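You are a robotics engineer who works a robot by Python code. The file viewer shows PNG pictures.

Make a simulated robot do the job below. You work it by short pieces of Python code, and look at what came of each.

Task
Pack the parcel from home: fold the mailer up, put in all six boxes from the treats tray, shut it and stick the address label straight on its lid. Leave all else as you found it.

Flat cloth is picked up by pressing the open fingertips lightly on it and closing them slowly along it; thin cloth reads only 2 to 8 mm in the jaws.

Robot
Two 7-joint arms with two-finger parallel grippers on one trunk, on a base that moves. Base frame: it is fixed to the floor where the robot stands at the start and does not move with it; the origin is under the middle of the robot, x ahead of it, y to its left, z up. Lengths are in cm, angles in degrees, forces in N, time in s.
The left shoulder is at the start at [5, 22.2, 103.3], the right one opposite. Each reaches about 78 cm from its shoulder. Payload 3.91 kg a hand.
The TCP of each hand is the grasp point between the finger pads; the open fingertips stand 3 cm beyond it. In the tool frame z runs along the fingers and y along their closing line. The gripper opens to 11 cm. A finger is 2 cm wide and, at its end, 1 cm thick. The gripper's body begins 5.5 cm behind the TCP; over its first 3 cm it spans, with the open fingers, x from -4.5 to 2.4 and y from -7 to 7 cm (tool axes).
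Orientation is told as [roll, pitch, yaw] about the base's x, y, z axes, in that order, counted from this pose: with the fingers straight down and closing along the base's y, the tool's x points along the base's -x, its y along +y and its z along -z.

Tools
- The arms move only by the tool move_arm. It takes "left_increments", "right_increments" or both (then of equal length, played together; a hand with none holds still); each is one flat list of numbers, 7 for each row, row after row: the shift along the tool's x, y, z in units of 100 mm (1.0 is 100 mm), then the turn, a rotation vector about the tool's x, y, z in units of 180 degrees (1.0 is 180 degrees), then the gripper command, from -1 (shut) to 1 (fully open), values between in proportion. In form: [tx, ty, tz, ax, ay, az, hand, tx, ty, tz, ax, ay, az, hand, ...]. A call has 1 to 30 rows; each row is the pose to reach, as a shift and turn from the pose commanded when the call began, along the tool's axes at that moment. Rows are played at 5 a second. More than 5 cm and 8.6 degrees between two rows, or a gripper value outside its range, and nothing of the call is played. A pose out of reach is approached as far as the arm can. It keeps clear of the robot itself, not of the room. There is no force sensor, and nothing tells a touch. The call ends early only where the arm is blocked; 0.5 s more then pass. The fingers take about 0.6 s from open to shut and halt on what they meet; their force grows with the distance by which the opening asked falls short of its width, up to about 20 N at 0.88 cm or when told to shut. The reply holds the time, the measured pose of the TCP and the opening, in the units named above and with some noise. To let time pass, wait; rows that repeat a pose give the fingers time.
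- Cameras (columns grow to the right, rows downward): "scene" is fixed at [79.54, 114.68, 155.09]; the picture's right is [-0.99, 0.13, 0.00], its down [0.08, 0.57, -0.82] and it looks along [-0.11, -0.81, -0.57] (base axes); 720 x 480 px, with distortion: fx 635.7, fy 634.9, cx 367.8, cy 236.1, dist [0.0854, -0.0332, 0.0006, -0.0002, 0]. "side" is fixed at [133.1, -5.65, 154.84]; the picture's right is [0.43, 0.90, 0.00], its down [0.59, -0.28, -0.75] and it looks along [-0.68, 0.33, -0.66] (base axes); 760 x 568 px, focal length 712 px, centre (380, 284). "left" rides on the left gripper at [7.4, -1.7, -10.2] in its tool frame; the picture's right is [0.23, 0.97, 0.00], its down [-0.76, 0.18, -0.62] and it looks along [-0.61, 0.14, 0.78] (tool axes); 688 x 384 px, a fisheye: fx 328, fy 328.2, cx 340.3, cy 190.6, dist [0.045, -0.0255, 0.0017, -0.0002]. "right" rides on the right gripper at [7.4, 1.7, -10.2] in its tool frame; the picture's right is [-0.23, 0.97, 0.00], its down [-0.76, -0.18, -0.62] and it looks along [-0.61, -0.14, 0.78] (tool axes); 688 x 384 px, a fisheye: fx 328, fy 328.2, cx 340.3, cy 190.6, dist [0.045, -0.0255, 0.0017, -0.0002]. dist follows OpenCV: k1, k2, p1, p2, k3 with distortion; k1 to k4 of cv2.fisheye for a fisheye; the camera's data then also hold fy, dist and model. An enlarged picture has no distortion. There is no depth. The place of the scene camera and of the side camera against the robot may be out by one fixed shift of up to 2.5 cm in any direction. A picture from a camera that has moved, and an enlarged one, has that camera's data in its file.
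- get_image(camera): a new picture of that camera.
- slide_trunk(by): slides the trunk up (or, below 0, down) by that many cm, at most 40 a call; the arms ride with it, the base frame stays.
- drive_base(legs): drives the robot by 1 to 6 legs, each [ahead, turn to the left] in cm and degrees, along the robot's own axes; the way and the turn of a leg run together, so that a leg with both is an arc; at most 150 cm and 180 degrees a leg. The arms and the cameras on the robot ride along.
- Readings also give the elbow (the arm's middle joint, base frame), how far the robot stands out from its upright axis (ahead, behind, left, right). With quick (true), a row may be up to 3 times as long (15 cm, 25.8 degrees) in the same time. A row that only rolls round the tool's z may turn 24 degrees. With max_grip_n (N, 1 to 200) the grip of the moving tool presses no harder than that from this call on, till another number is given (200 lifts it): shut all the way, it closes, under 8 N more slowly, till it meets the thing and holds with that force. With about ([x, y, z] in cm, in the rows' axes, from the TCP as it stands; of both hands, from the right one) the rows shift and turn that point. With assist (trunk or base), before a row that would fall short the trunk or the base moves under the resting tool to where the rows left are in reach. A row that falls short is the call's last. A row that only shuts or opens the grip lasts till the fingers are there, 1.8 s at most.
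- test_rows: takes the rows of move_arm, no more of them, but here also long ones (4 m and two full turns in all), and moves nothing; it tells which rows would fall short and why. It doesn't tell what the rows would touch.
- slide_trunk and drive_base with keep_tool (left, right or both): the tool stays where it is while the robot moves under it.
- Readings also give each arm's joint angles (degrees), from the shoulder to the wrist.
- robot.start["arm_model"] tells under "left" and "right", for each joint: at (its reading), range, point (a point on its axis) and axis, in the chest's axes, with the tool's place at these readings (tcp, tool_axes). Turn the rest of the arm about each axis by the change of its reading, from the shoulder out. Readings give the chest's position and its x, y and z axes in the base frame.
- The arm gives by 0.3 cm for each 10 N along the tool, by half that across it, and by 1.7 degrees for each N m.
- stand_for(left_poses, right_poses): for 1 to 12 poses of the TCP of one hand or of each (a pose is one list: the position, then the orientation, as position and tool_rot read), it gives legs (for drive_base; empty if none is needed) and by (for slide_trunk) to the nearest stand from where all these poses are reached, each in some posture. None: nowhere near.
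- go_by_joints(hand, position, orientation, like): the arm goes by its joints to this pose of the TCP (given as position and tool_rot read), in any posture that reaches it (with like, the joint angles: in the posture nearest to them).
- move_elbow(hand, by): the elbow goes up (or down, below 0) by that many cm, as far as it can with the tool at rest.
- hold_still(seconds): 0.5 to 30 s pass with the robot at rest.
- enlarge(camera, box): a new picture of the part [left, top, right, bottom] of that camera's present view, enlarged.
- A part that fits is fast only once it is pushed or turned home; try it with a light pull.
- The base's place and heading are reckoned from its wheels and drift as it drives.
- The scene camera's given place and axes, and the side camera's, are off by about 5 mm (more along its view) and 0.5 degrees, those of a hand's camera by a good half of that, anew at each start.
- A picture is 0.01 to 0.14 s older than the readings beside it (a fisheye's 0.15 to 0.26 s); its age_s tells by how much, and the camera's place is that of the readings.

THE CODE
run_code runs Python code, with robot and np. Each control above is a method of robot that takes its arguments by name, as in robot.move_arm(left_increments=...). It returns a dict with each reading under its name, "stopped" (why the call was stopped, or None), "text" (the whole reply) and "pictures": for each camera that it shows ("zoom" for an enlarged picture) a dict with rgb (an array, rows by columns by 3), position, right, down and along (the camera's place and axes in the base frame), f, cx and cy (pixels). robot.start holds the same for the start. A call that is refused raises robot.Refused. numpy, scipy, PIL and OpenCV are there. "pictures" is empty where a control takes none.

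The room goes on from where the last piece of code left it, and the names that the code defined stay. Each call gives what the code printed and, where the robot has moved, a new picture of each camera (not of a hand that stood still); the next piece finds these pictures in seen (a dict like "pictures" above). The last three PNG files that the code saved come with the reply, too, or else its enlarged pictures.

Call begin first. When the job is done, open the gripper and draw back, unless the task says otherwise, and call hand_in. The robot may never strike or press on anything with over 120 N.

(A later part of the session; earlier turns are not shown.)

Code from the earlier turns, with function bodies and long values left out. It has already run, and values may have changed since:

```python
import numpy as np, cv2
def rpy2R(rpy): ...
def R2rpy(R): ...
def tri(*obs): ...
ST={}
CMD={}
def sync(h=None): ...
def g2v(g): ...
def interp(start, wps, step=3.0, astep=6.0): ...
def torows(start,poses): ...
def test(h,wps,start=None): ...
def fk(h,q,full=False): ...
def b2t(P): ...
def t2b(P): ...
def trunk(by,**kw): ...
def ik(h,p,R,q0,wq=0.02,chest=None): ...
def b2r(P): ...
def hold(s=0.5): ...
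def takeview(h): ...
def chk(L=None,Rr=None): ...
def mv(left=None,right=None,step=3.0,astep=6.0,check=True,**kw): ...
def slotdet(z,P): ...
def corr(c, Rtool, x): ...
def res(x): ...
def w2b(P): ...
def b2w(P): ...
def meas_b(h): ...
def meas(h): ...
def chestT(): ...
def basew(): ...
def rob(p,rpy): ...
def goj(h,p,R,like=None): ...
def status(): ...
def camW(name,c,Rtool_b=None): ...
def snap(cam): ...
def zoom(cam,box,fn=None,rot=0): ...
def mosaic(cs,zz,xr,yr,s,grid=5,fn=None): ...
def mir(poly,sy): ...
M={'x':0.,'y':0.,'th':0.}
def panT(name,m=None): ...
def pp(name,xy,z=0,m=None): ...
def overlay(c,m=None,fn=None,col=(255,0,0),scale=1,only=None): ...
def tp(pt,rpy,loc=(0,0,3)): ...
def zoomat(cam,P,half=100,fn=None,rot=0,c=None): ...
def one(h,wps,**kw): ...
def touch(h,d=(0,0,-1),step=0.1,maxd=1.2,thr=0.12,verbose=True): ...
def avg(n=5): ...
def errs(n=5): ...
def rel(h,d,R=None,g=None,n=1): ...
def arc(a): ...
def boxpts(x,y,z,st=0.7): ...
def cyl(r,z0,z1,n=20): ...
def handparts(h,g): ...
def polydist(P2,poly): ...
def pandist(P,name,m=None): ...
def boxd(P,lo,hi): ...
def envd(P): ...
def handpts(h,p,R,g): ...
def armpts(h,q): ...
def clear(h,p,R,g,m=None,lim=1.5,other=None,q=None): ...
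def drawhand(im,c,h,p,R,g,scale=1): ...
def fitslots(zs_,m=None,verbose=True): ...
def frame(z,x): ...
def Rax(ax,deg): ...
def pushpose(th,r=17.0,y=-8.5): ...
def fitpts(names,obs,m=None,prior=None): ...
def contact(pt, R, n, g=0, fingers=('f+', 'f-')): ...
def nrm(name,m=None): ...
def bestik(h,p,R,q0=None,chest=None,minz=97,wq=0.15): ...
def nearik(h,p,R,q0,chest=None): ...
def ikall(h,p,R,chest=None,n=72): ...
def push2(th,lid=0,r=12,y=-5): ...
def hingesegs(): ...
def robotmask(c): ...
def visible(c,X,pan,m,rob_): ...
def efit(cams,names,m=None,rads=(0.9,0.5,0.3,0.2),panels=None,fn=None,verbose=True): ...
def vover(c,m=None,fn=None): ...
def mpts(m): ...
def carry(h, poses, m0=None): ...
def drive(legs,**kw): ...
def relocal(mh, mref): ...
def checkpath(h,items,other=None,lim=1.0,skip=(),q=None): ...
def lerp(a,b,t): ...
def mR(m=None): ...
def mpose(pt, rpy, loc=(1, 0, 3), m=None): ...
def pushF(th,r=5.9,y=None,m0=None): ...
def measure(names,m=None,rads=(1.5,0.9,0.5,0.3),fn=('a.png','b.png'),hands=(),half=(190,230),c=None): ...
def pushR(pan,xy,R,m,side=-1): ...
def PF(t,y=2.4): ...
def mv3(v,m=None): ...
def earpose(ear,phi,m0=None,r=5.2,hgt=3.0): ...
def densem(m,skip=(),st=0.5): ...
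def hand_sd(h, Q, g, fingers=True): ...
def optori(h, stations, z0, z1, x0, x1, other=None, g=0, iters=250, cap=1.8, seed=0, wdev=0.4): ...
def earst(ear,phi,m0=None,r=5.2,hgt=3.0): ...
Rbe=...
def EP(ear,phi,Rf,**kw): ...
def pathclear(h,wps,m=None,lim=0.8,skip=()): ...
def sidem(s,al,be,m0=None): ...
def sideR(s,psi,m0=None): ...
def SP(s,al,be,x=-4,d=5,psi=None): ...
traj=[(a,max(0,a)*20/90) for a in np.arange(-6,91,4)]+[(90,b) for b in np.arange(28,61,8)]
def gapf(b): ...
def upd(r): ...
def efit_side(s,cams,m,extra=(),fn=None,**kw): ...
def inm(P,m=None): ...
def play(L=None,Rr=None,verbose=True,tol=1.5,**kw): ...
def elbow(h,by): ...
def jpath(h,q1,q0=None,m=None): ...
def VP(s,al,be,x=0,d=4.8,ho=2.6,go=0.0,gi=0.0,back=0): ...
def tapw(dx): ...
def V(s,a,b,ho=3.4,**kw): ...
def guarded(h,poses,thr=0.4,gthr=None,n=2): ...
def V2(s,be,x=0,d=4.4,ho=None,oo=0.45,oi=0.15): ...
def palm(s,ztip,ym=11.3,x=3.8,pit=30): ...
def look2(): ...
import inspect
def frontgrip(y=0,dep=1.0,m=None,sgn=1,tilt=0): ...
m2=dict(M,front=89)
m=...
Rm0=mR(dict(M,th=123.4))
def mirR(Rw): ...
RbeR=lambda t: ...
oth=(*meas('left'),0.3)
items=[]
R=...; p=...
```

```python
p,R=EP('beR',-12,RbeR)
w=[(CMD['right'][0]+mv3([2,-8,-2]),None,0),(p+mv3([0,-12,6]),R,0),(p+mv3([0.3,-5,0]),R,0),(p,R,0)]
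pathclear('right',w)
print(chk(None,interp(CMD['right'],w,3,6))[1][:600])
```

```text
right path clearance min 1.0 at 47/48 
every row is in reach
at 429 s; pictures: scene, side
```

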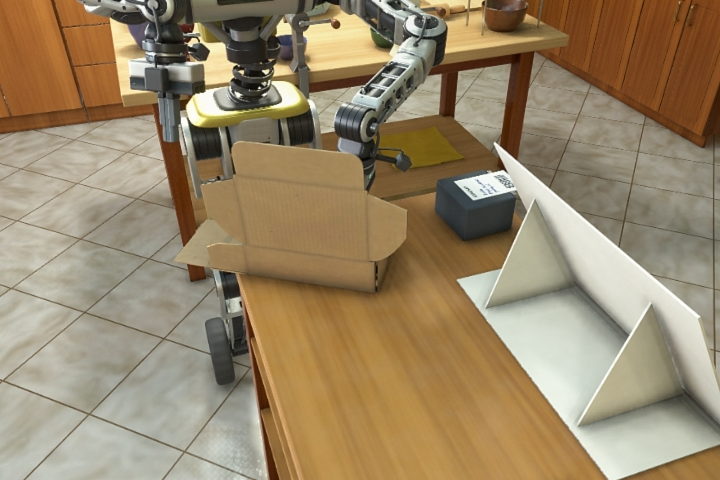

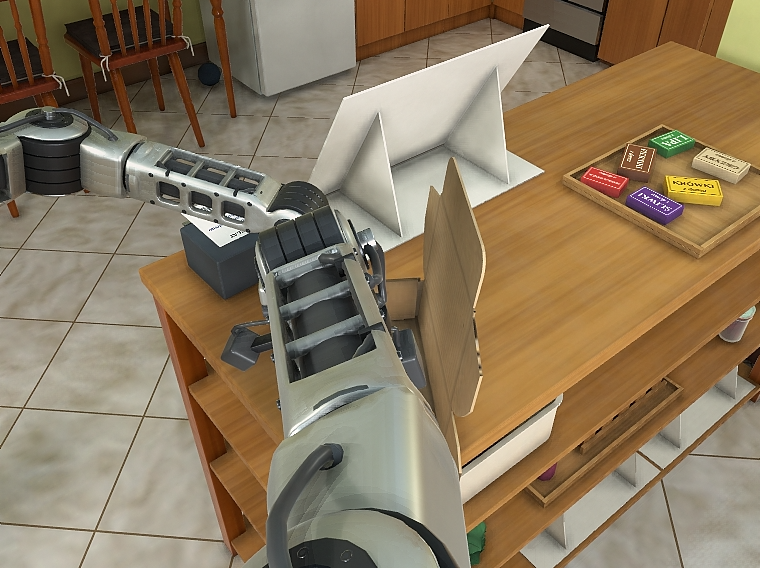

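```python
one('right',w)
status()
one('right',[EP('beR',phi,RbeR)+(0,) for phi in np.arange(-6,61,6)],step=1.5)
print((meas('right')[0]-CMD['right'][0])@mR(),(meas('left')[0]-CMD['left'][0])@mR())
m=measure(['x','y','th','back','lid','beR'],dict(M,beR=60),hands=[('right',pp('base',(4,-12),2),150)],fn=('a.png','b.png'))
status()
```

```text
left p [ -5.7  -15.03  89.39] rpy [  1.1   0.  -33.3] open 0.27 err [-0.06 -0.13  0.54] J [78.1, 20.0, -93.2, 70.5, 81.3, -78.5, -71.2] elb [-27. -34. 114.]
right p [ 22.71 -11.2   89.97] rpy [ 17.7 -26.6 140. ] open 0.0 err [0.1  0.03 0.15] J [84.4, 34.6, -109.7, 58.9, 131.7, -57.1, -46.9] elb [ 42. -37. 116.]
base [  3.7  -66.96  89.52] chest z 119.73 t 434.2
[0.21 0.2  0.22] [-0.13 -0.12  0.3 ]
{'x': 2.2, 'y': -11.02, 'th': 56.99, 'back': 88.55, 'lid': 0.5, 'beR': 59.99} n 303 med 0.61
left p [ -5.6  -15.08  89.15] rpy [  1.2   0.  -33.3] open 0.27 err [ 0.03 -0.18  0.3 ] J [77.9, 19.9, -93.7, 70.2, 81.3, -77.8, -71.4] elb [-27. -35. 114.]
right p [ 18.61 -16.71  89.83] rpy [ -7.5 -33.9 150.5] open 0.0 err [-0.05  0.28  0.22] J [93.5, 43.8, -123.8, 98.6, 78.0, -24.5, 3.8] elb [ 45. -40. 120.]
base [  3.7  -66.96  89.52] chest z 120.13 t 437.1
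at 437 s; pictures: scene, right, side, a.png, b.png
```

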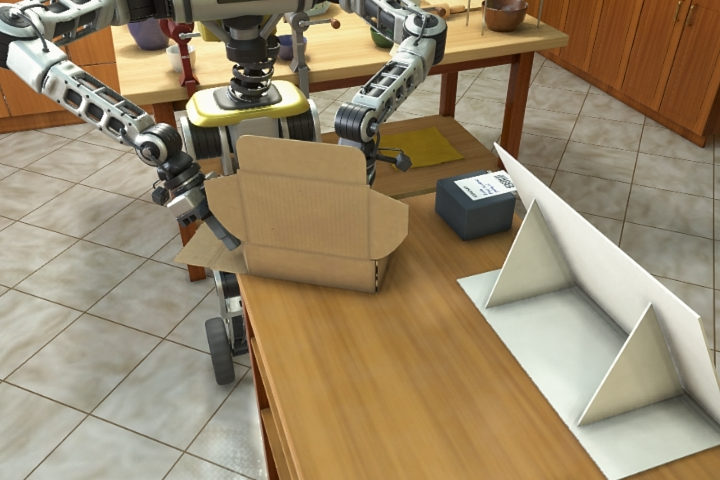

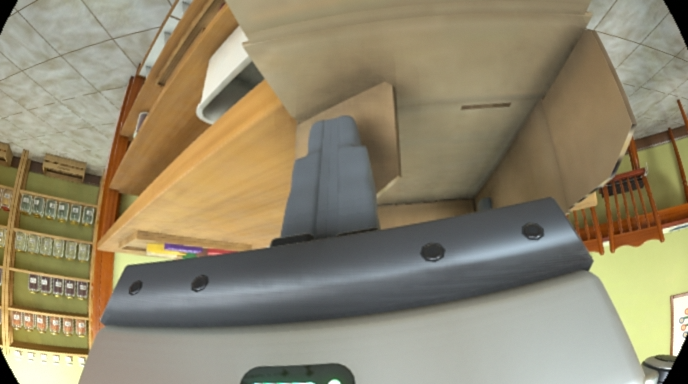

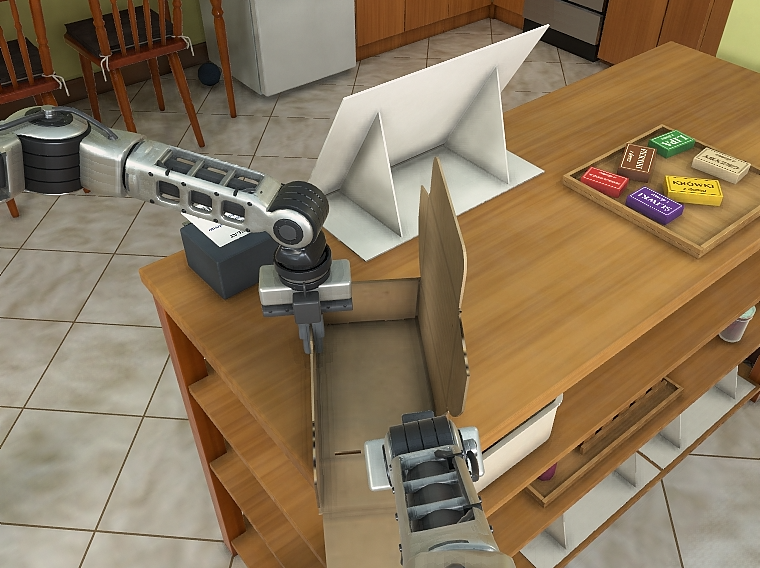

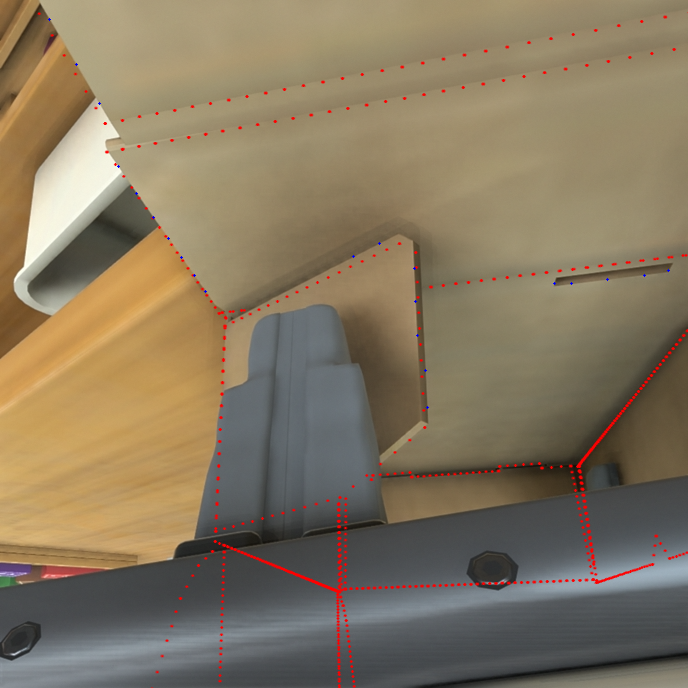

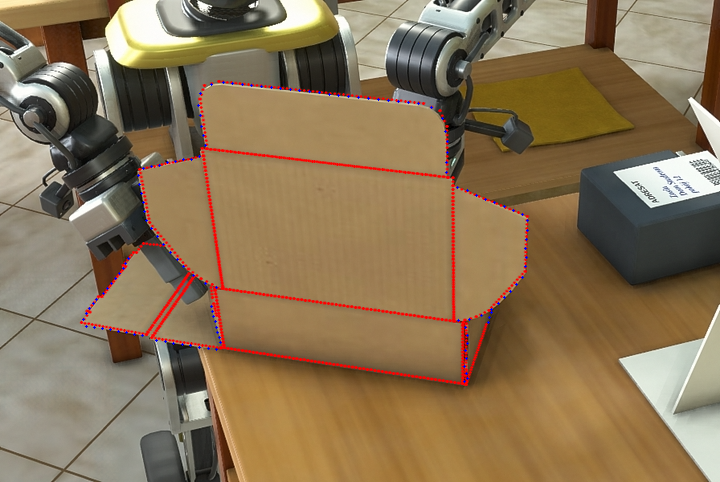

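```python
M.update(x=m['x'],y=m['y'],th=m['th'],back=87.5)
one('right',[EP('beR',phi,RbeR)+(0,) for phi in np.arange(66,131,4)],step=1.5)
print((meas('right')[0]-CMD['right'][0])@mR(),(meas('left')[0]-CMD['left'][0])@mR())
m=measure(['back','lid','beR'],dict(M,beR=128),hands=[('right',pp('base',(4,-10),2),150)],fn=('c.png',))
one('right',[EP('beR',phi,RbeR)+(0,) for phi in np.arange(124,65,-6)],step=1.5)
m=measure(['x','y','th','back','lid','beR'],dict(M,beR=88),hands=[('right',pp('base',(4,-12),2),150)],fn=('a.png','b.png'))
status()
```

```text
[0.1  0.   0.13] [-0.13 -0.12  0.3 ]
{'back': 89.78, 'lid': -1.31, 'beR': 133.67} n 279 med 0.44
{'x': 2.21, 'y': -10.99, 'th': 56.98, 'back': 87.69, 'lid': -0.36, 'beR': 88.51} n 294 med 0.63
left p [ -5.6  -15.08  89.15] rpy [  1.2   0.2 -33.1] open 0.27 err [ 0.03 -0.18  0.3 ] J [78.1, 20.0, -93.6, 70.3, 81.4, -78.0, -71.2] elb [-27. -34. 114.]
right p [ 17.63 -16.9   89.51] rpy [-11.1 -34.8 152.2] open 0.0 err [0.07 0.27 0.05] J [91.9, 43.6, -122.1, 101.1, 64.2, -25.6, 15.6] elb [ 45. -40. 120.]
base [  3.7  -66.96  89.52] chest z 119.88 t 443.5
at 444 s; pictures: scene, right, side, c.png, a.png, b.png
```

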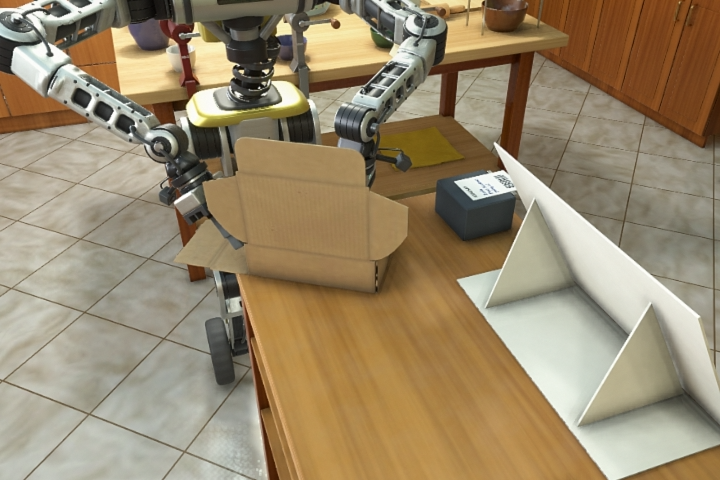

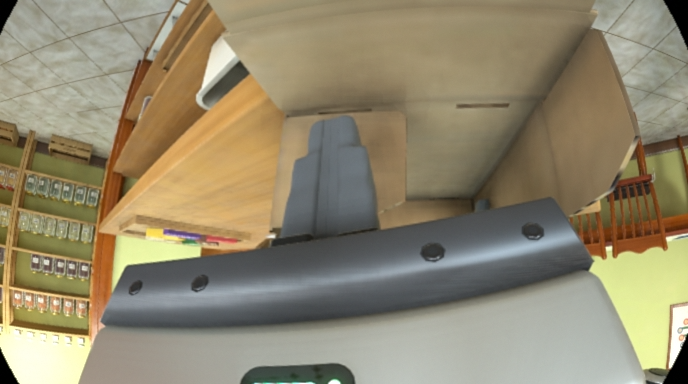

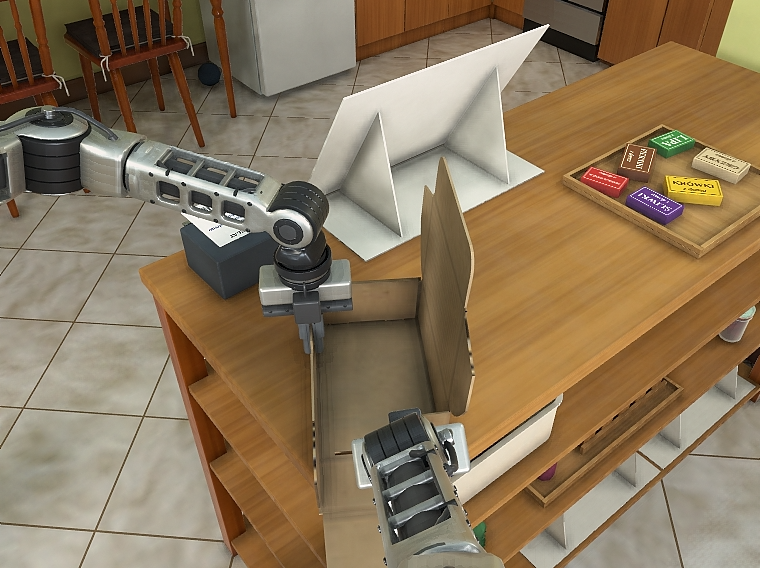

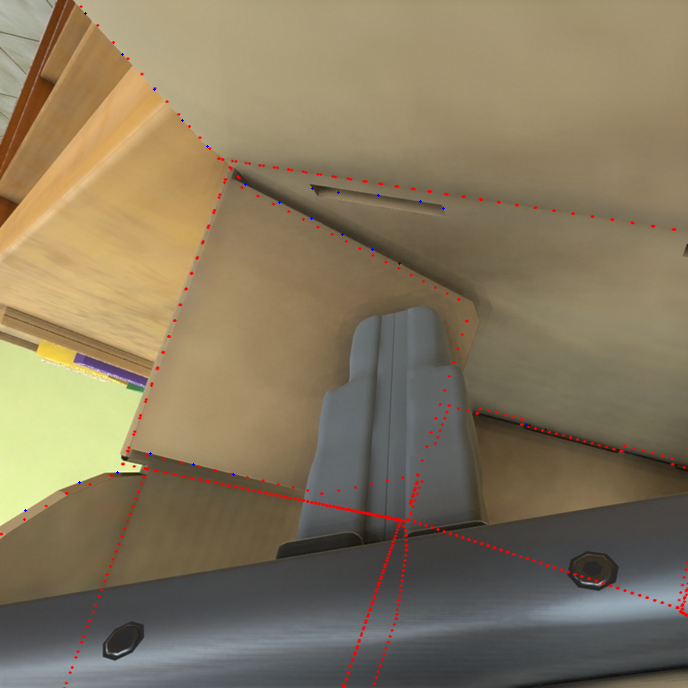

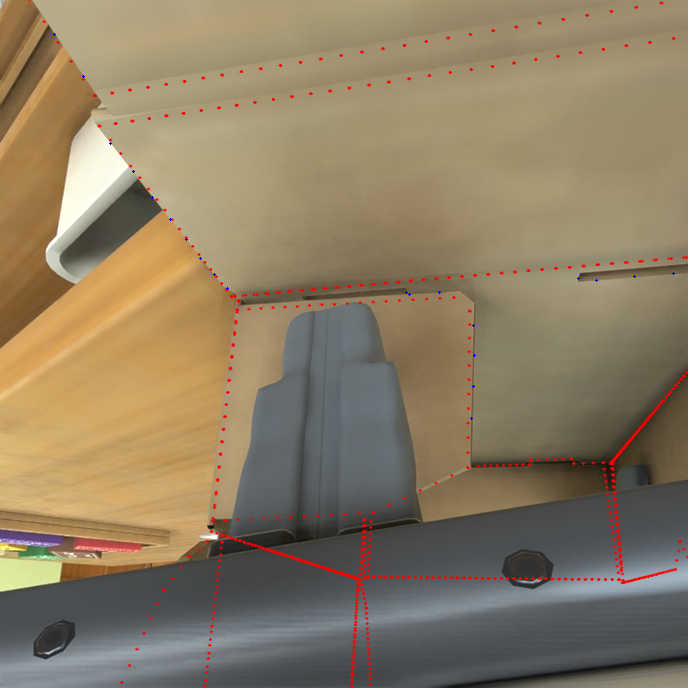

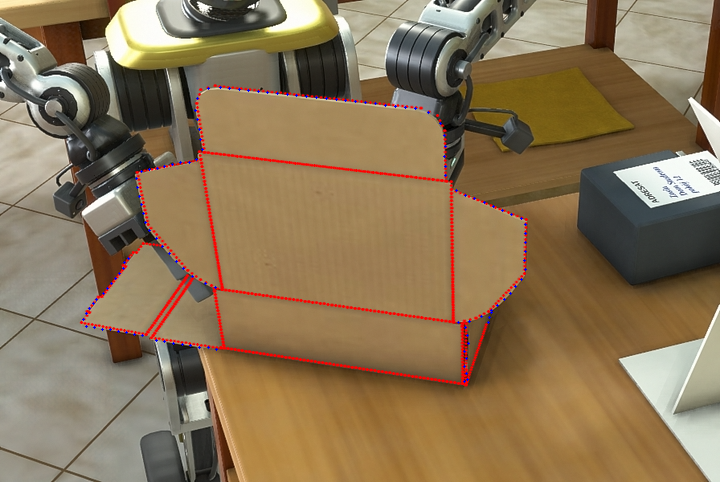

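```python
M.update(x=m['x'],y=m['y'],th=m['th'],back=m['back'],lid=m['lid'],beR=89)
p,R=earpose('feR',-14)
w=[(CMD['right'][0]+mv3([-3,-3,2]),None,0),(p+mv3([7,-3,8]),R,0),(p+mv3([0,-2,7]),R,0),(p,R,0)]
d=pathclear('right',w)
ok,t=chk(None,interp(CMD['right'],w+[earpose('feR',phi)+(0,) for phi in np.arange(0,131,10)],3,6)); print(t[:500])
if d>0.7 and ok:
    one('right',w)
    one('right',[earpose('feR',phi)+(0,) for phi in np.arange(-6,61,6)],step=1.5)
    print((meas('right')[0]-CMD['right'][0])@mR(),(meas('left')[0]-CMD['left'][0])@mR())
    m=measure(['x','y','th','front','feR'],dict(M,feR=60),hands=[('right',pp('base',(-4,-12),2),150)],fn=('a.png','b.png'))
status()
```

```text
right path clearance min 1.3 at 26/29 
every row is in reach
[ 0.16 -0.02  0.08] [-0.09 -0.14  0.3 ]
{'x': 2.21, 'y': -10.88, 'th': 57.5, 'front': 90.45, 'feR': 66.72} n 270 med 0.47
left p [ -5.57 -15.05  89.15] rpy [  1.3   0.2 -32.9] open 0.27 err [ 0.07 -0.15  0.3 ] J [78.6, 20.2, -93.1, 70.9, 81.6, -78.8, -70.8] elb [-27. -34. 113.]
right p [ 13.83 -23.58  89.58] rpy [-10.2 -23.8 150.9] open 0.0 err [0.1  0.12 0.08] J [97.5, 36.5, -124.9, 113.3, 58.6, -42.0, 33.6] elb [ 42. -38. 121.]
base [  3.7  -66.96  89.52] chest z 119.27 t 449.1
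at 449 s; pictures: scene, right, side, a.png, b.png
```

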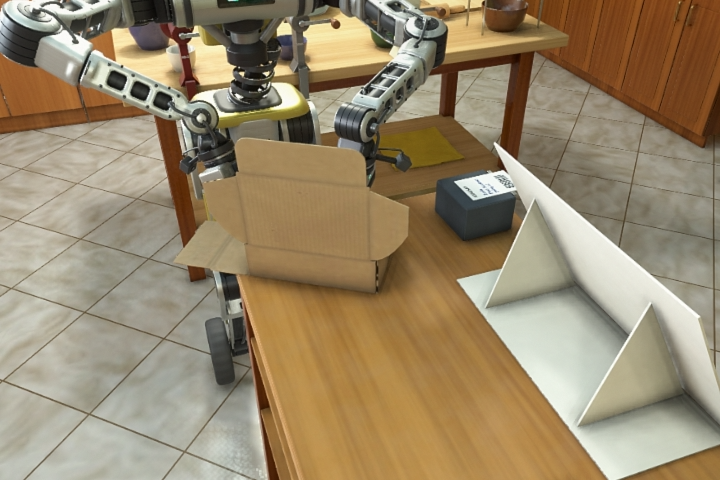

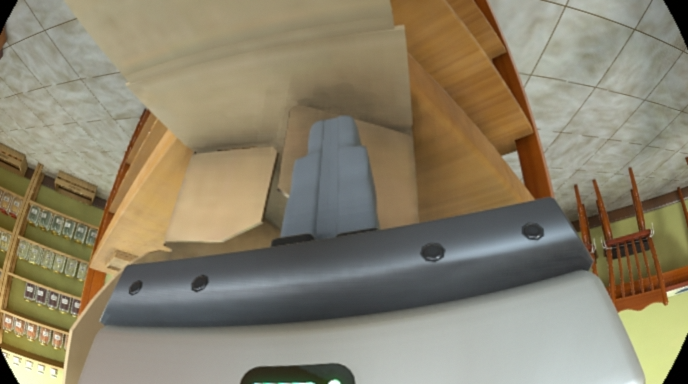

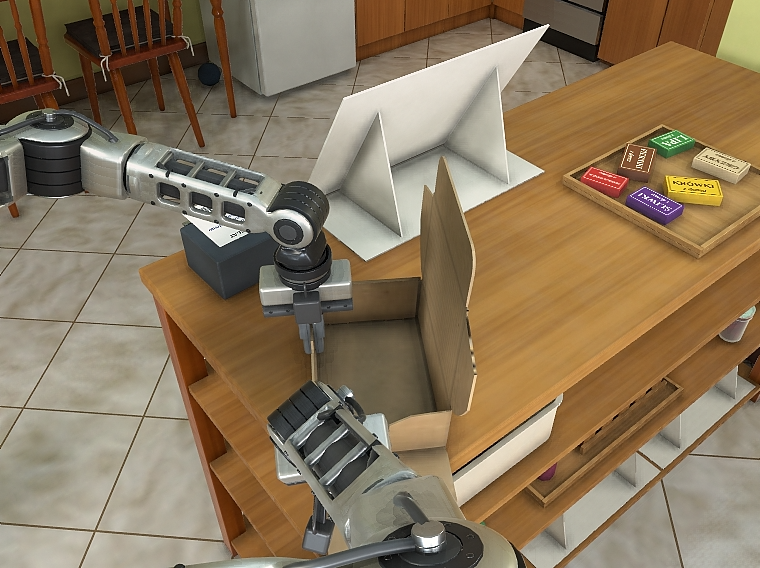

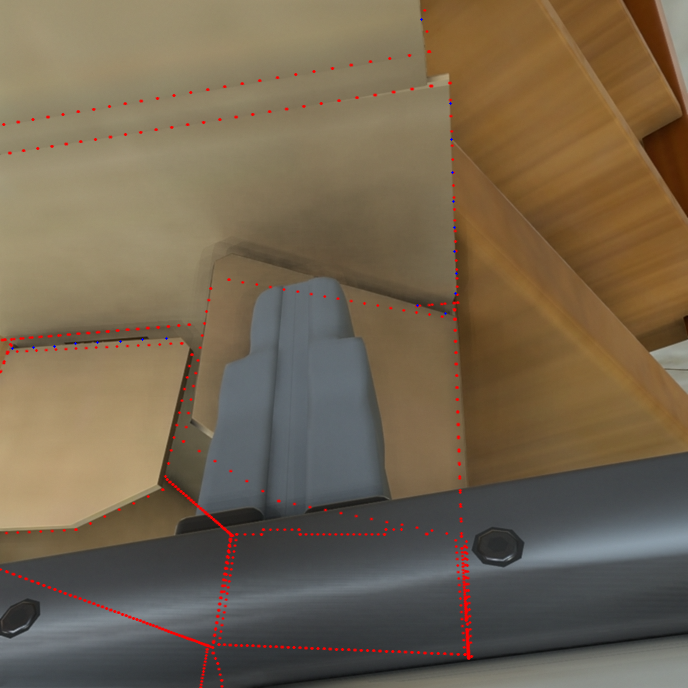

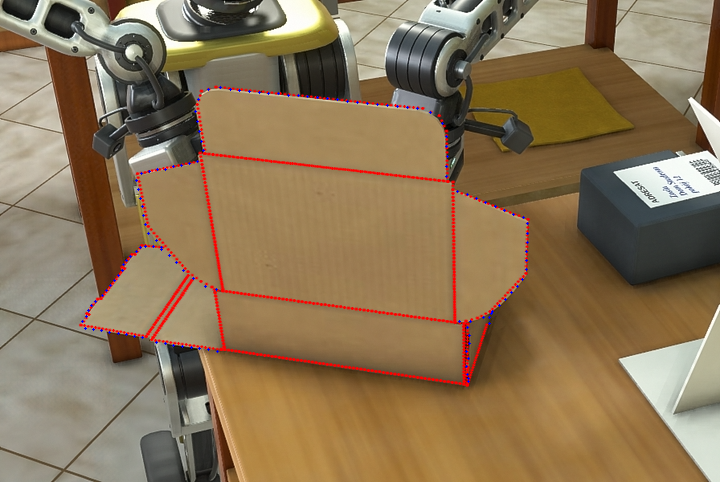

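```python
M.update(x=m['x'],y=m['y'],th=m['th'])
i,hit=guarded('right',[earpose('feR',phi)+(0,) for phi in np.arange(67,131,7)],thr=0.45,n=1)
m=measure(['feR'],dict(M,feR=128),hands=[('right',pp('base',(-4,-10),2),150)],fn=('c.png',))
if not hit:
    one('right',[earpose('feR',phi)+(0,) for phi in np.arange(124,65,-6)],step=1.5)
    m=measure(['x','y','th','back','lid','feR','beR'],dict(M,feR=88),hands=[('right',pp('base',(-2,-12),2),150)],fn=('a.png','b.png'))
status()
```

```text
(0, array([0.23, 0.03, 0.05]), 0.0)
(1, array([0.02, 0.1 , 0.18]), 0.0)
(2, array([0.16, 0.06, 0.16]), 0.0)
(3, array([ 0.05, -0.06,  0.24]), 0.0)
(4, array([ 0.04, -0.02,  0.14]), 0.0)
(5, array([-0.07, -0.01,  0.12]), 0.0)
(6, array([ 0.01, -0.11, -0.01]), 0.0)
(7, array([0.06, 0.04, 0.21]), 0.0)
(8, array([-0.  , -0.11,  0.26]), 0.0)
(9, array([-0.01, -0.02,  0.09]), 0.0)
{'feR': 133.6} n 256 med 0.5
{'x': 2.15, 'y': -10.99, 'th': 57.38, 'back': 86.52, 'lid': 0.94, 'feR': 85.99, 'beR': 88.26} n 271 med 0.49
left p [ -5.57 -15.05  89.15] rpy [  1.3   0.2 -32.9] open 0.27 err [ 0.07 -0.15  0.3 ] J [78.0, 20.0, -93.4, 70.4, 81.2, -78.1, -71.0] elb [-27. -34. 114.]
right p [ 13.56 -22.58  89.62] rpy [ -8.2 -24.9 150.5] open 0.0 err [-0.04 -0.07  0.1 ] J [96.5, 35.9, -124.8, 109.6, 62.4, -38.6, 29.5] elb [ 42. -38. 122.]
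base [  3.7  -66.96  89.52] chest z 119.9 t 457.6
at 458 s; pictures: scene, right, side, c.png, a.png, b.png
```

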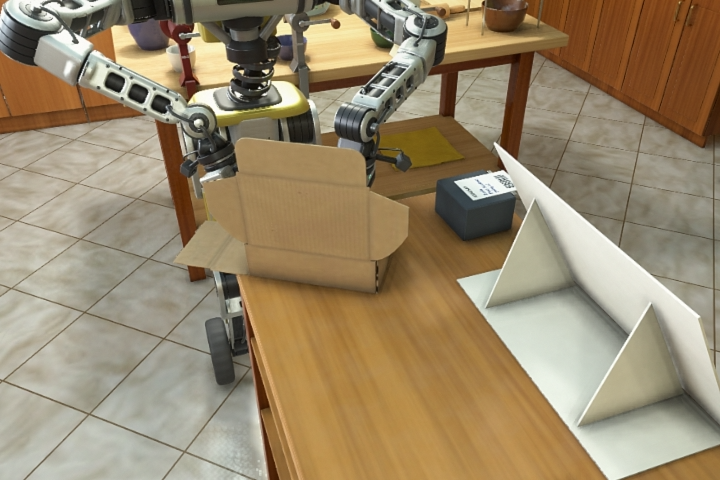

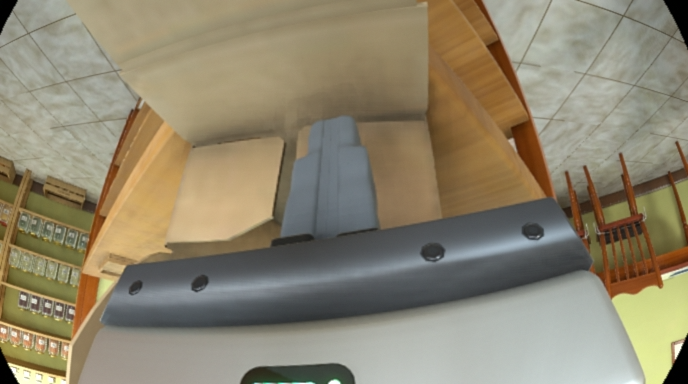

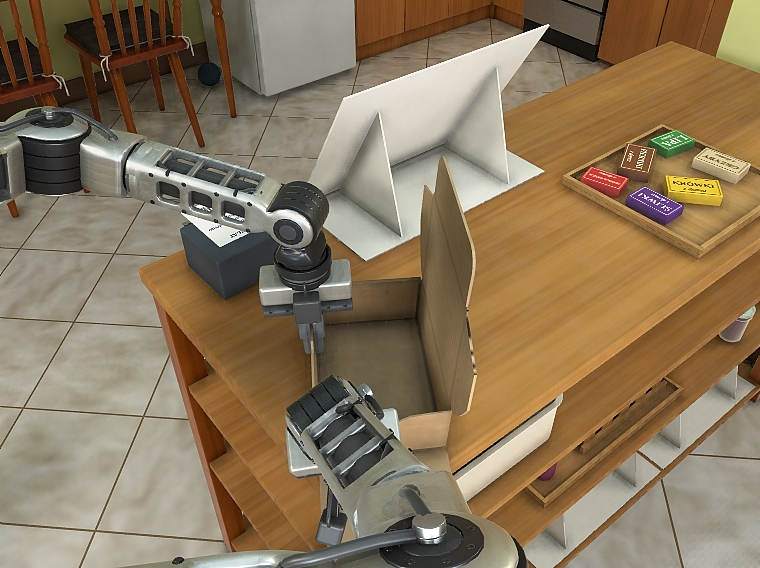

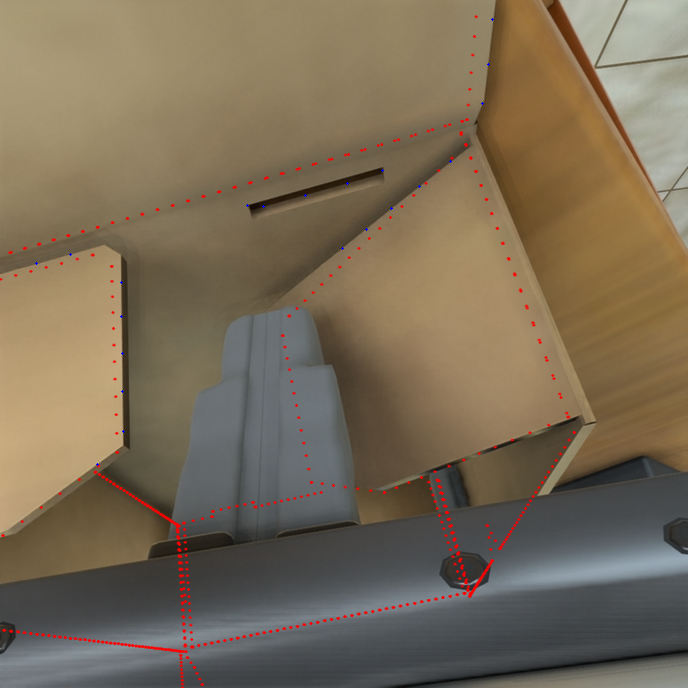

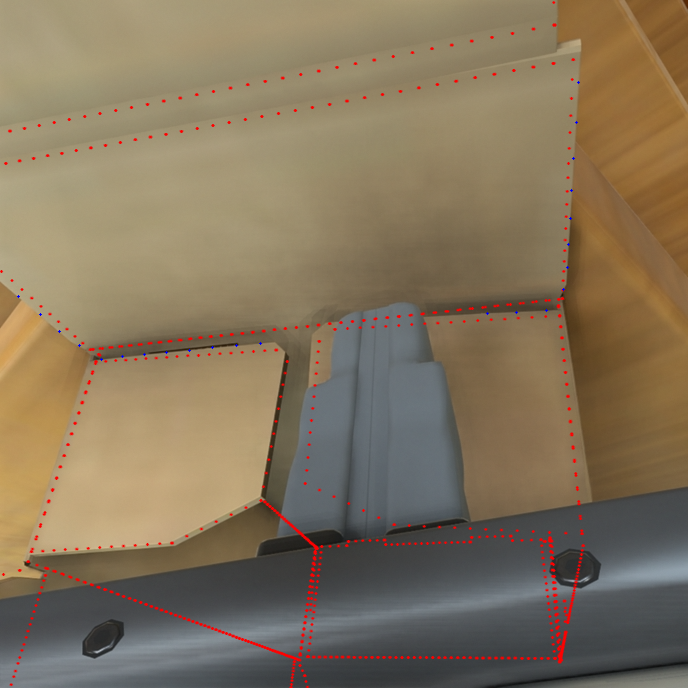

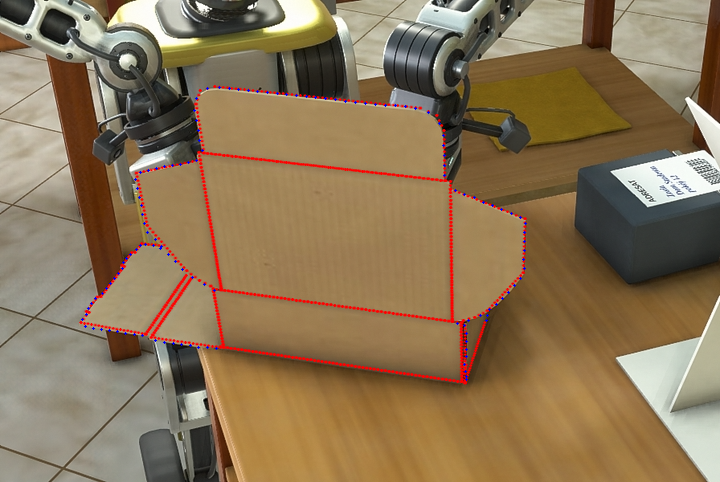

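```python
M.update(x=m['x'],y=m['y'],th=m['th'],back=87,lid=0,feR=86,beR=88)
print(traj)
oth=(*meas('left'),0.3)
items=[]
for a,b in [(-6,0),(0,0),(20,5),(40,15),(60,30),(80,50),(90,70),(90,100),(90,115)]:
    p,R=SP('R',a,b); items.append(((a,b),p,R,0,sidem('R',max(a,0),b)))
checkpath('right',items,other=oth,lim=1.5)
print(R2rpy(items[0][2]))
Q,E,mg=ikall('right',*SP('R',-6,0),n=24)
for q,e,g_ in zip(Q,E,mg): 
    if g_>5: print(q.round(0),e.round(0),round(g_))
```

```text
[(np.int64(-6), 0.0), (np.int64(-2), 0.0), (np.int64(2), np.float64(0.4444444444444444)), (np.int64(6), np.float64(1.3333333333333333)), (np.int64(10), np.float64(2.2222222222222223)), (np.int64(14), np.float64(3.111111111111111)), (np.int64(18), np.float64(4.0)), (np.int64(22), np.float64(4.888888888888889)), (np.int64(26), np.float64(5.777777777777778)), (np.int64(30), np.float64(6.666666666666667)), (np.int64(34), np.float64(7.555555555555555)), (np.int64(38), np.float64(8.444444444444445)), (np.int64(42), np.float64(9.333333333333334)), (np.int64(46), np.float64(10.222222222222221)), (np.int64(50), np.float64(11.11111111111111)), (np.int64(54), np.float64(12.0)), (np.int64(58), np.float64(12.88888888888889)), (np.int64(62), np.float64(13.777777777777779)), (np.int64(66), np.float64(14.666666666666666)), (np.int64(70), np.float64(15.555555555555555)), (np.int64(74), np.float64(16.444444444444443)), (np.int64(78), np.float64(17.333333333333332)), (np.int64(82), np.float64(18.22222222222222)), (np.int64(86), np.float64(19.11111111111111)), (np.int64(90), np.float64(20.0)), (90, np.int64(28)), (90, np.int64(36)), (90, np.int64(44)), (90, np.int64(52)), (90, np.int64(60))]
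(-6, 0) [ 23.1 -29.1  81.7] [  55.   52. -127.   83.   59.   63.   90.] mg 20 elb [ 48. -47. 108.] ['f+-inR 1.1']
(0, 0) [ 23.2 -29.2  83. ] [  58.   54. -129.   86.   59.   62.   89.] mg 18 elb [ 49. -47. 109.] ['f+-inR 0.0', 'f--inR 1.0']
(20, 5) [ 22.5 -28.8  87.9] [  67.   62. -129.   99.   58.   51.   89.] mg 18 elb [ 51. -49. 113.] ['f+-inR 0.0', 'f--inR 0.9']
(40, 15) [ 20.1 -27.2  92.7] [  76.   66. -127.  110.   62.   35.   90.] mg 20 elb [ 52. -50. 115.] ['f+-inR 0.0', 'f--inR 0.7']
(60, 30) [ 15.9 -24.6  96.4] [  80.   64. -117.  117.   77.   15.   81.] mg 27 elb [ 52. -48. 116.] ['f+-inR 0.0', 'f--inR 0.3']
(80, 50) [ 10.5 -21.1  97.7] [ 66.  54. -90. 114.  53. -14. 108.] mg 30 elb [ 49. -45. 112.] ['f+-inR 0.3', 'f--inR 0.0']
(90, 70) [  7.4 -19.1  96.4] [ 71.  44. -91. 108.  59. -27. 106.] mg 36 elb [ 45. -41. 112.] ['f+-inR 0.6', 'f--inR 0.0']
(90, 100) [  6.3 -18.4  94.1] [ 76.  36. -94. 101.  68. -41. 103.] mg 43 elb [ 42. -38. 114.] ['f+-inR 0.8', 'f--inR 0.0']
(90, 115) [  6.2 -18.3  92.9] [ 78.  32. -95.  97.  72. -48. 102.] mg 47 elb [ 40. -37. 114.] ['f+-inR 0.8', 'f--inR 0.0']
[90.    0.   57.38]
[-10.  12.  12.  83. 109. -72. -16.] [ 32. -66.  91.] 35
[ -7.   2.  23.  83.  97. -81. -13.] [ 28. -65.  90.] 25
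[ -3.  -6.  34.  83.  86. -92. -13.] [ 24. -62.  90.] 17
[   4.  -14.   47.   83.   74. -101.  -15.] [ 20. -59.  91.] 9
[  60.   50. -135.   83. -116.  -67.  -92.] [ 48. -46. 108.] 12
[  47.   55. -113.   83. -130.  -58.  -86.] [ 49. -50. 107.] 34
[  30.   57.  -88.   83. -146.  -51.  -77.] [ 50. -54. 104.] 18
[ -7.  40. -25.  83. 154. -49. -38.] [ 44. -64.  97.] 10
[-10.  31. -11.  83. 137. -55. -28.] [ 41. -65.  94.] 27
[-11.  21.   1.  83. 122. -63. -20.] [ 37. -66.  92.] 42
[-10.  12.  12.  83. -71.  72. 164.] [ 32. -66.  91.] 8
[ -7.   2.  23.  83. -83.  81. 167.] [ 28. -65.  90.] 5
[ -3.  -6.  34.  83. -94.  92. 167.] [ 24. -62.  90.] 5
[   4.  -14.   47.   83. -106.  101.  165.] [ 20. -59.  91.] 7
[  60.   50. -135.   83.   64.   67.   88.] [ 48. -46. 108.] 12
[  47.   55. -113.   83.   50.   58.   94.] [ 49. -50. 107.] 34
[ 30.  57. -88.  83.  34.  51. 103.] [ 50. -54. 104.] 59
[ 13.  54. -62.  83.  15.  47. 115.] [ 49. -58. 102.] 57
[  1.  48. -41.  83.  -6.  46. 129.] [ 47. -61.  99.] 43
[ -7.  40. -25.  83. -26.  49. 142.] [ 44. -64.  97.] 30
[-10.  31. -11.  83. -43.  55. 152.] [ 41. -65.  94.] 20
[-11.  21.   1.  83. -58.  63. 160.] [ 37. -66.  92.] 12
at 458 s; pictures: none, as the robot has not moved
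```

```python
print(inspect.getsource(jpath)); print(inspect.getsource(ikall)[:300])
p0,R0=SP('R',-7,0)
w=[(CMD['right'][0]+mv3([0,-5,5]),None,0),(pp('base',(-2,-32),12),mR()@frame((0,0.6,-0.8),(-1,0,0)),0)]
pathclear('right',w); print(chk(None,interp(CMD['right'],w,3,6))[1][:500])
w2=w+[(p0+mv3([0,-8,4]),R0,0),(p0+mv3([0,-8,0]),R0,0),(p0,R0,0)]
pathclear('right',w2); print(chk(None,interp(CMD['right'],w2,3,6))[1][:700])
w3=w2+[SP('R',a,b)+(0,) for a,b in traj]
print(chk(None,interp(CMD['right'],w3,3,6))[1][:700])
```

```text
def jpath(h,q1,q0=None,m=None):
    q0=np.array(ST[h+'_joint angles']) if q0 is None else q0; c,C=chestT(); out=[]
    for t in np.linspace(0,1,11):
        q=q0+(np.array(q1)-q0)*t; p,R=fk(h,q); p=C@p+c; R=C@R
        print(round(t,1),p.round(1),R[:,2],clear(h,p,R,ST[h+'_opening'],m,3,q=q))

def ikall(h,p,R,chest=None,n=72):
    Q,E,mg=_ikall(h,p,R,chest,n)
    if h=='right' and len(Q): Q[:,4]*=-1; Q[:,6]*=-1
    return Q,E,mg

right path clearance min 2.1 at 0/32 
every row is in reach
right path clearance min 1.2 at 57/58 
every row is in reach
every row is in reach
at 458 s; pictures: scene, side
```

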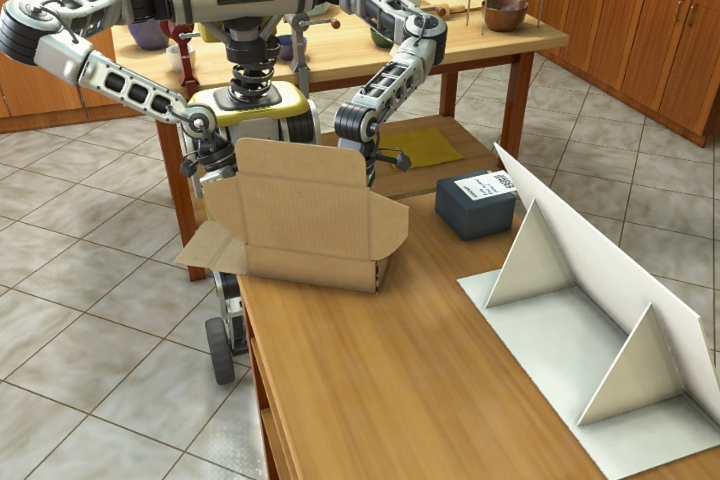

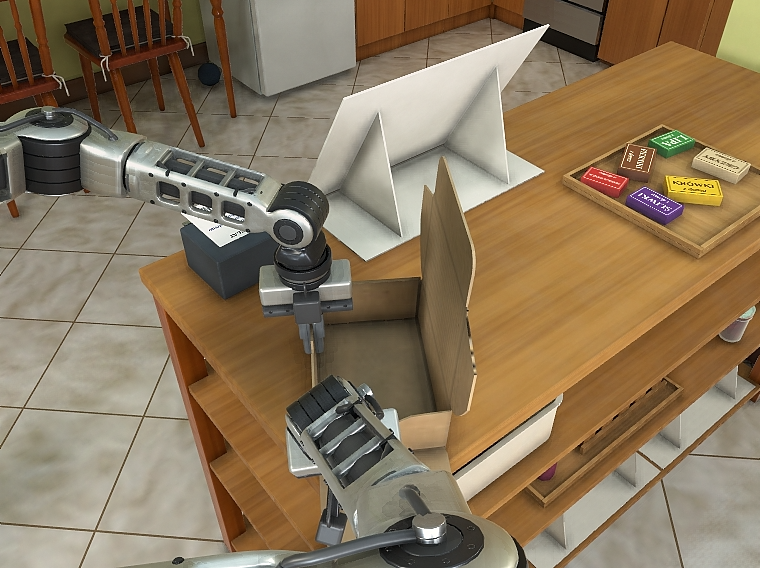

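```python
one('right',w2[:3])
status()
m=measure(['x','y','th','back','lid','feR','beR','outR'],M,hands=[('right',pp('base',(0,-16),2),150)],fn=('a.png','b.png'))
```

```text
left p [ -5.57 -15.07  89.15] rpy [  1.3   0.1 -33. ] open 0.27 err [ 0.06 -0.17  0.3 ] J [78.4, 20.2, -93.2, 70.7, 81.5, -78.5, -71.0] elb [-27. -34. 113.]
right p [ 29.6  -33.34  85.46] rpy [90.5 -0.3 57. ] open 0.0 err [-0.18  0.08  0.  ] J [-20.3, 22.8, 15.6, 91.2, 121.7, -72.1, -13.6] elb [ 38. -70.  93.]
base [  3.7  -66.96  89.52] chest z 119.56 t 465.4
{'x': 2.15, 'y': -10.92, 'th': 57.48, 'back': 87.41, 'lid': -0.4, 'feR': 85.23, 'beR': 89.05, 'outR': 0.74} n 440 med 0.54
at 465 s; pictures: scene, right, side, a.png, b.png
```

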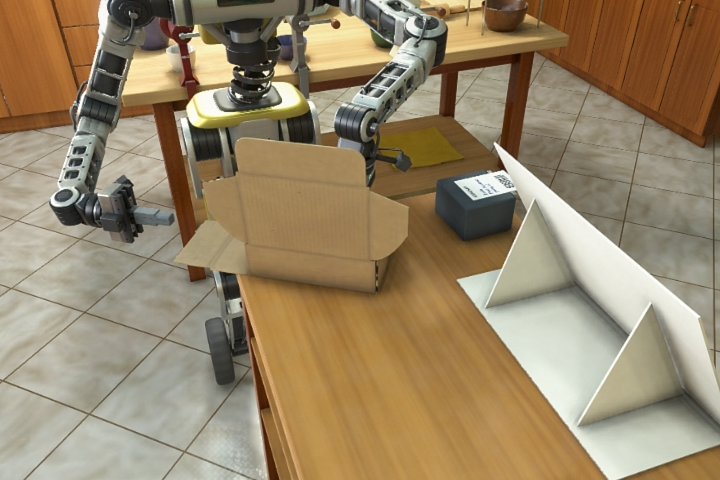

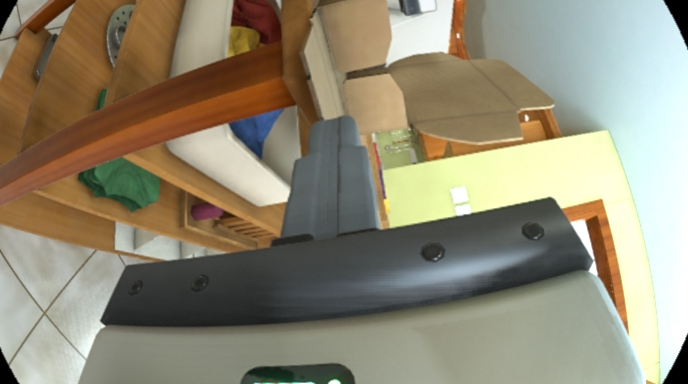

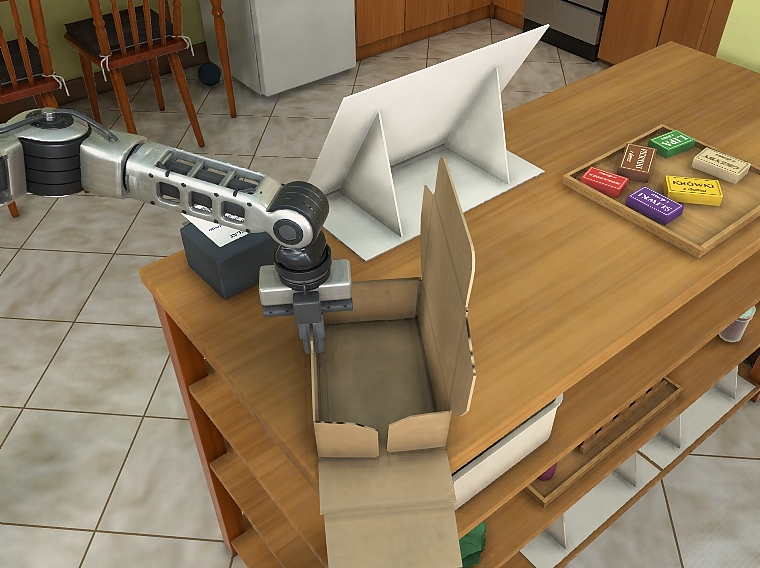

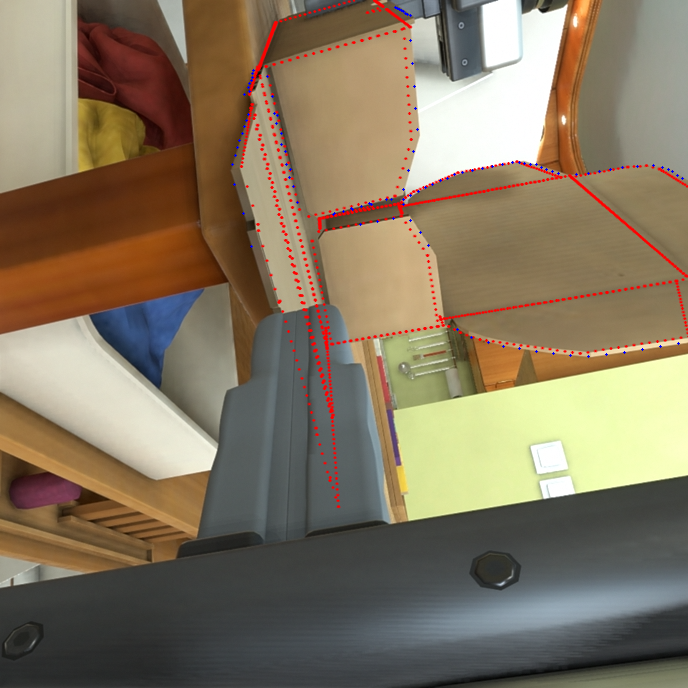

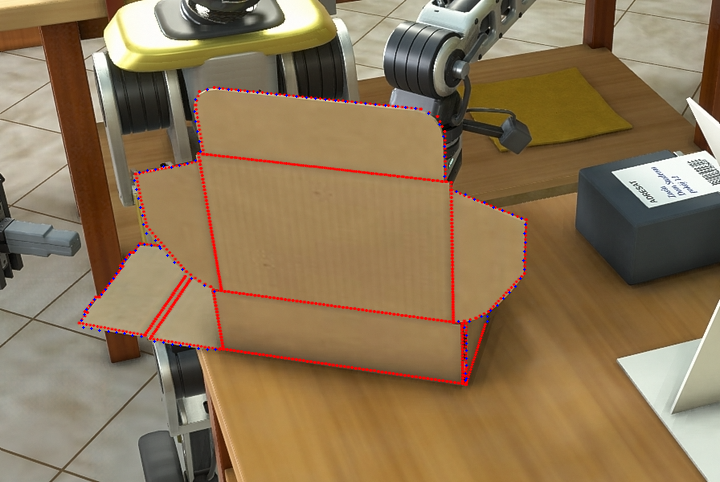

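```python
M.update(x=m['x'],y=m['y'],th=m['th'],feR=85,beR=89)
p0,R0=SP('R',-7,0)
w=[(p0+mv3([0,-8,0]),R0,0),(p0,R0,0)]
one('right',w)
one('right',[SP('R',a,b)+(0,) for a,b in traj[1:18]],step=1.5)
print((meas('right')[0]-CMD['right'][0])@mR(),(meas('left')[0]-CMD['left'][0])@mR())
m=measure(['x','y','th','outR','spR','inR'],sidem('R',62,14),hands=[('right',pp('base',(0,-14),6),150)],fn=('a.png','b.png','c.png'))
status()
```

```text
[ 0.03 -0.13  0.  ] [-0.11 -0.15  0.3 ]
{'x': 2.17, 'y': -10.94, 'th': 57.42, 'outR': 63.1, 'spR': 10.19, 'inR': 2.05} n 339 med 0.49
left p [ -5.57 -15.07  89.15] rpy [  1.3   0.1 -33. ] open 0.27 err [ 0.06 -0.17  0.3 ] J [78.4, 20.2, -93.2, 70.8, 81.4, -78.4, -71.0] elb [-27. -34. 114.]
right p [ 17.05 -25.12  95.83] rpy [78.1 -0.4 57.1] open 0.0 err [ 0.13 -0.05  0.  ] J [-3.3, 29.1, -6.1, 115.8, 86.3, -48.1, 34.7] elb [ 40. -62.  93.]
base [  3.7  -66.96  89.52] chest z 119.58 t 470.8
at 471 s; pictures: scene, right, side, a.png, b.png, c.png
```

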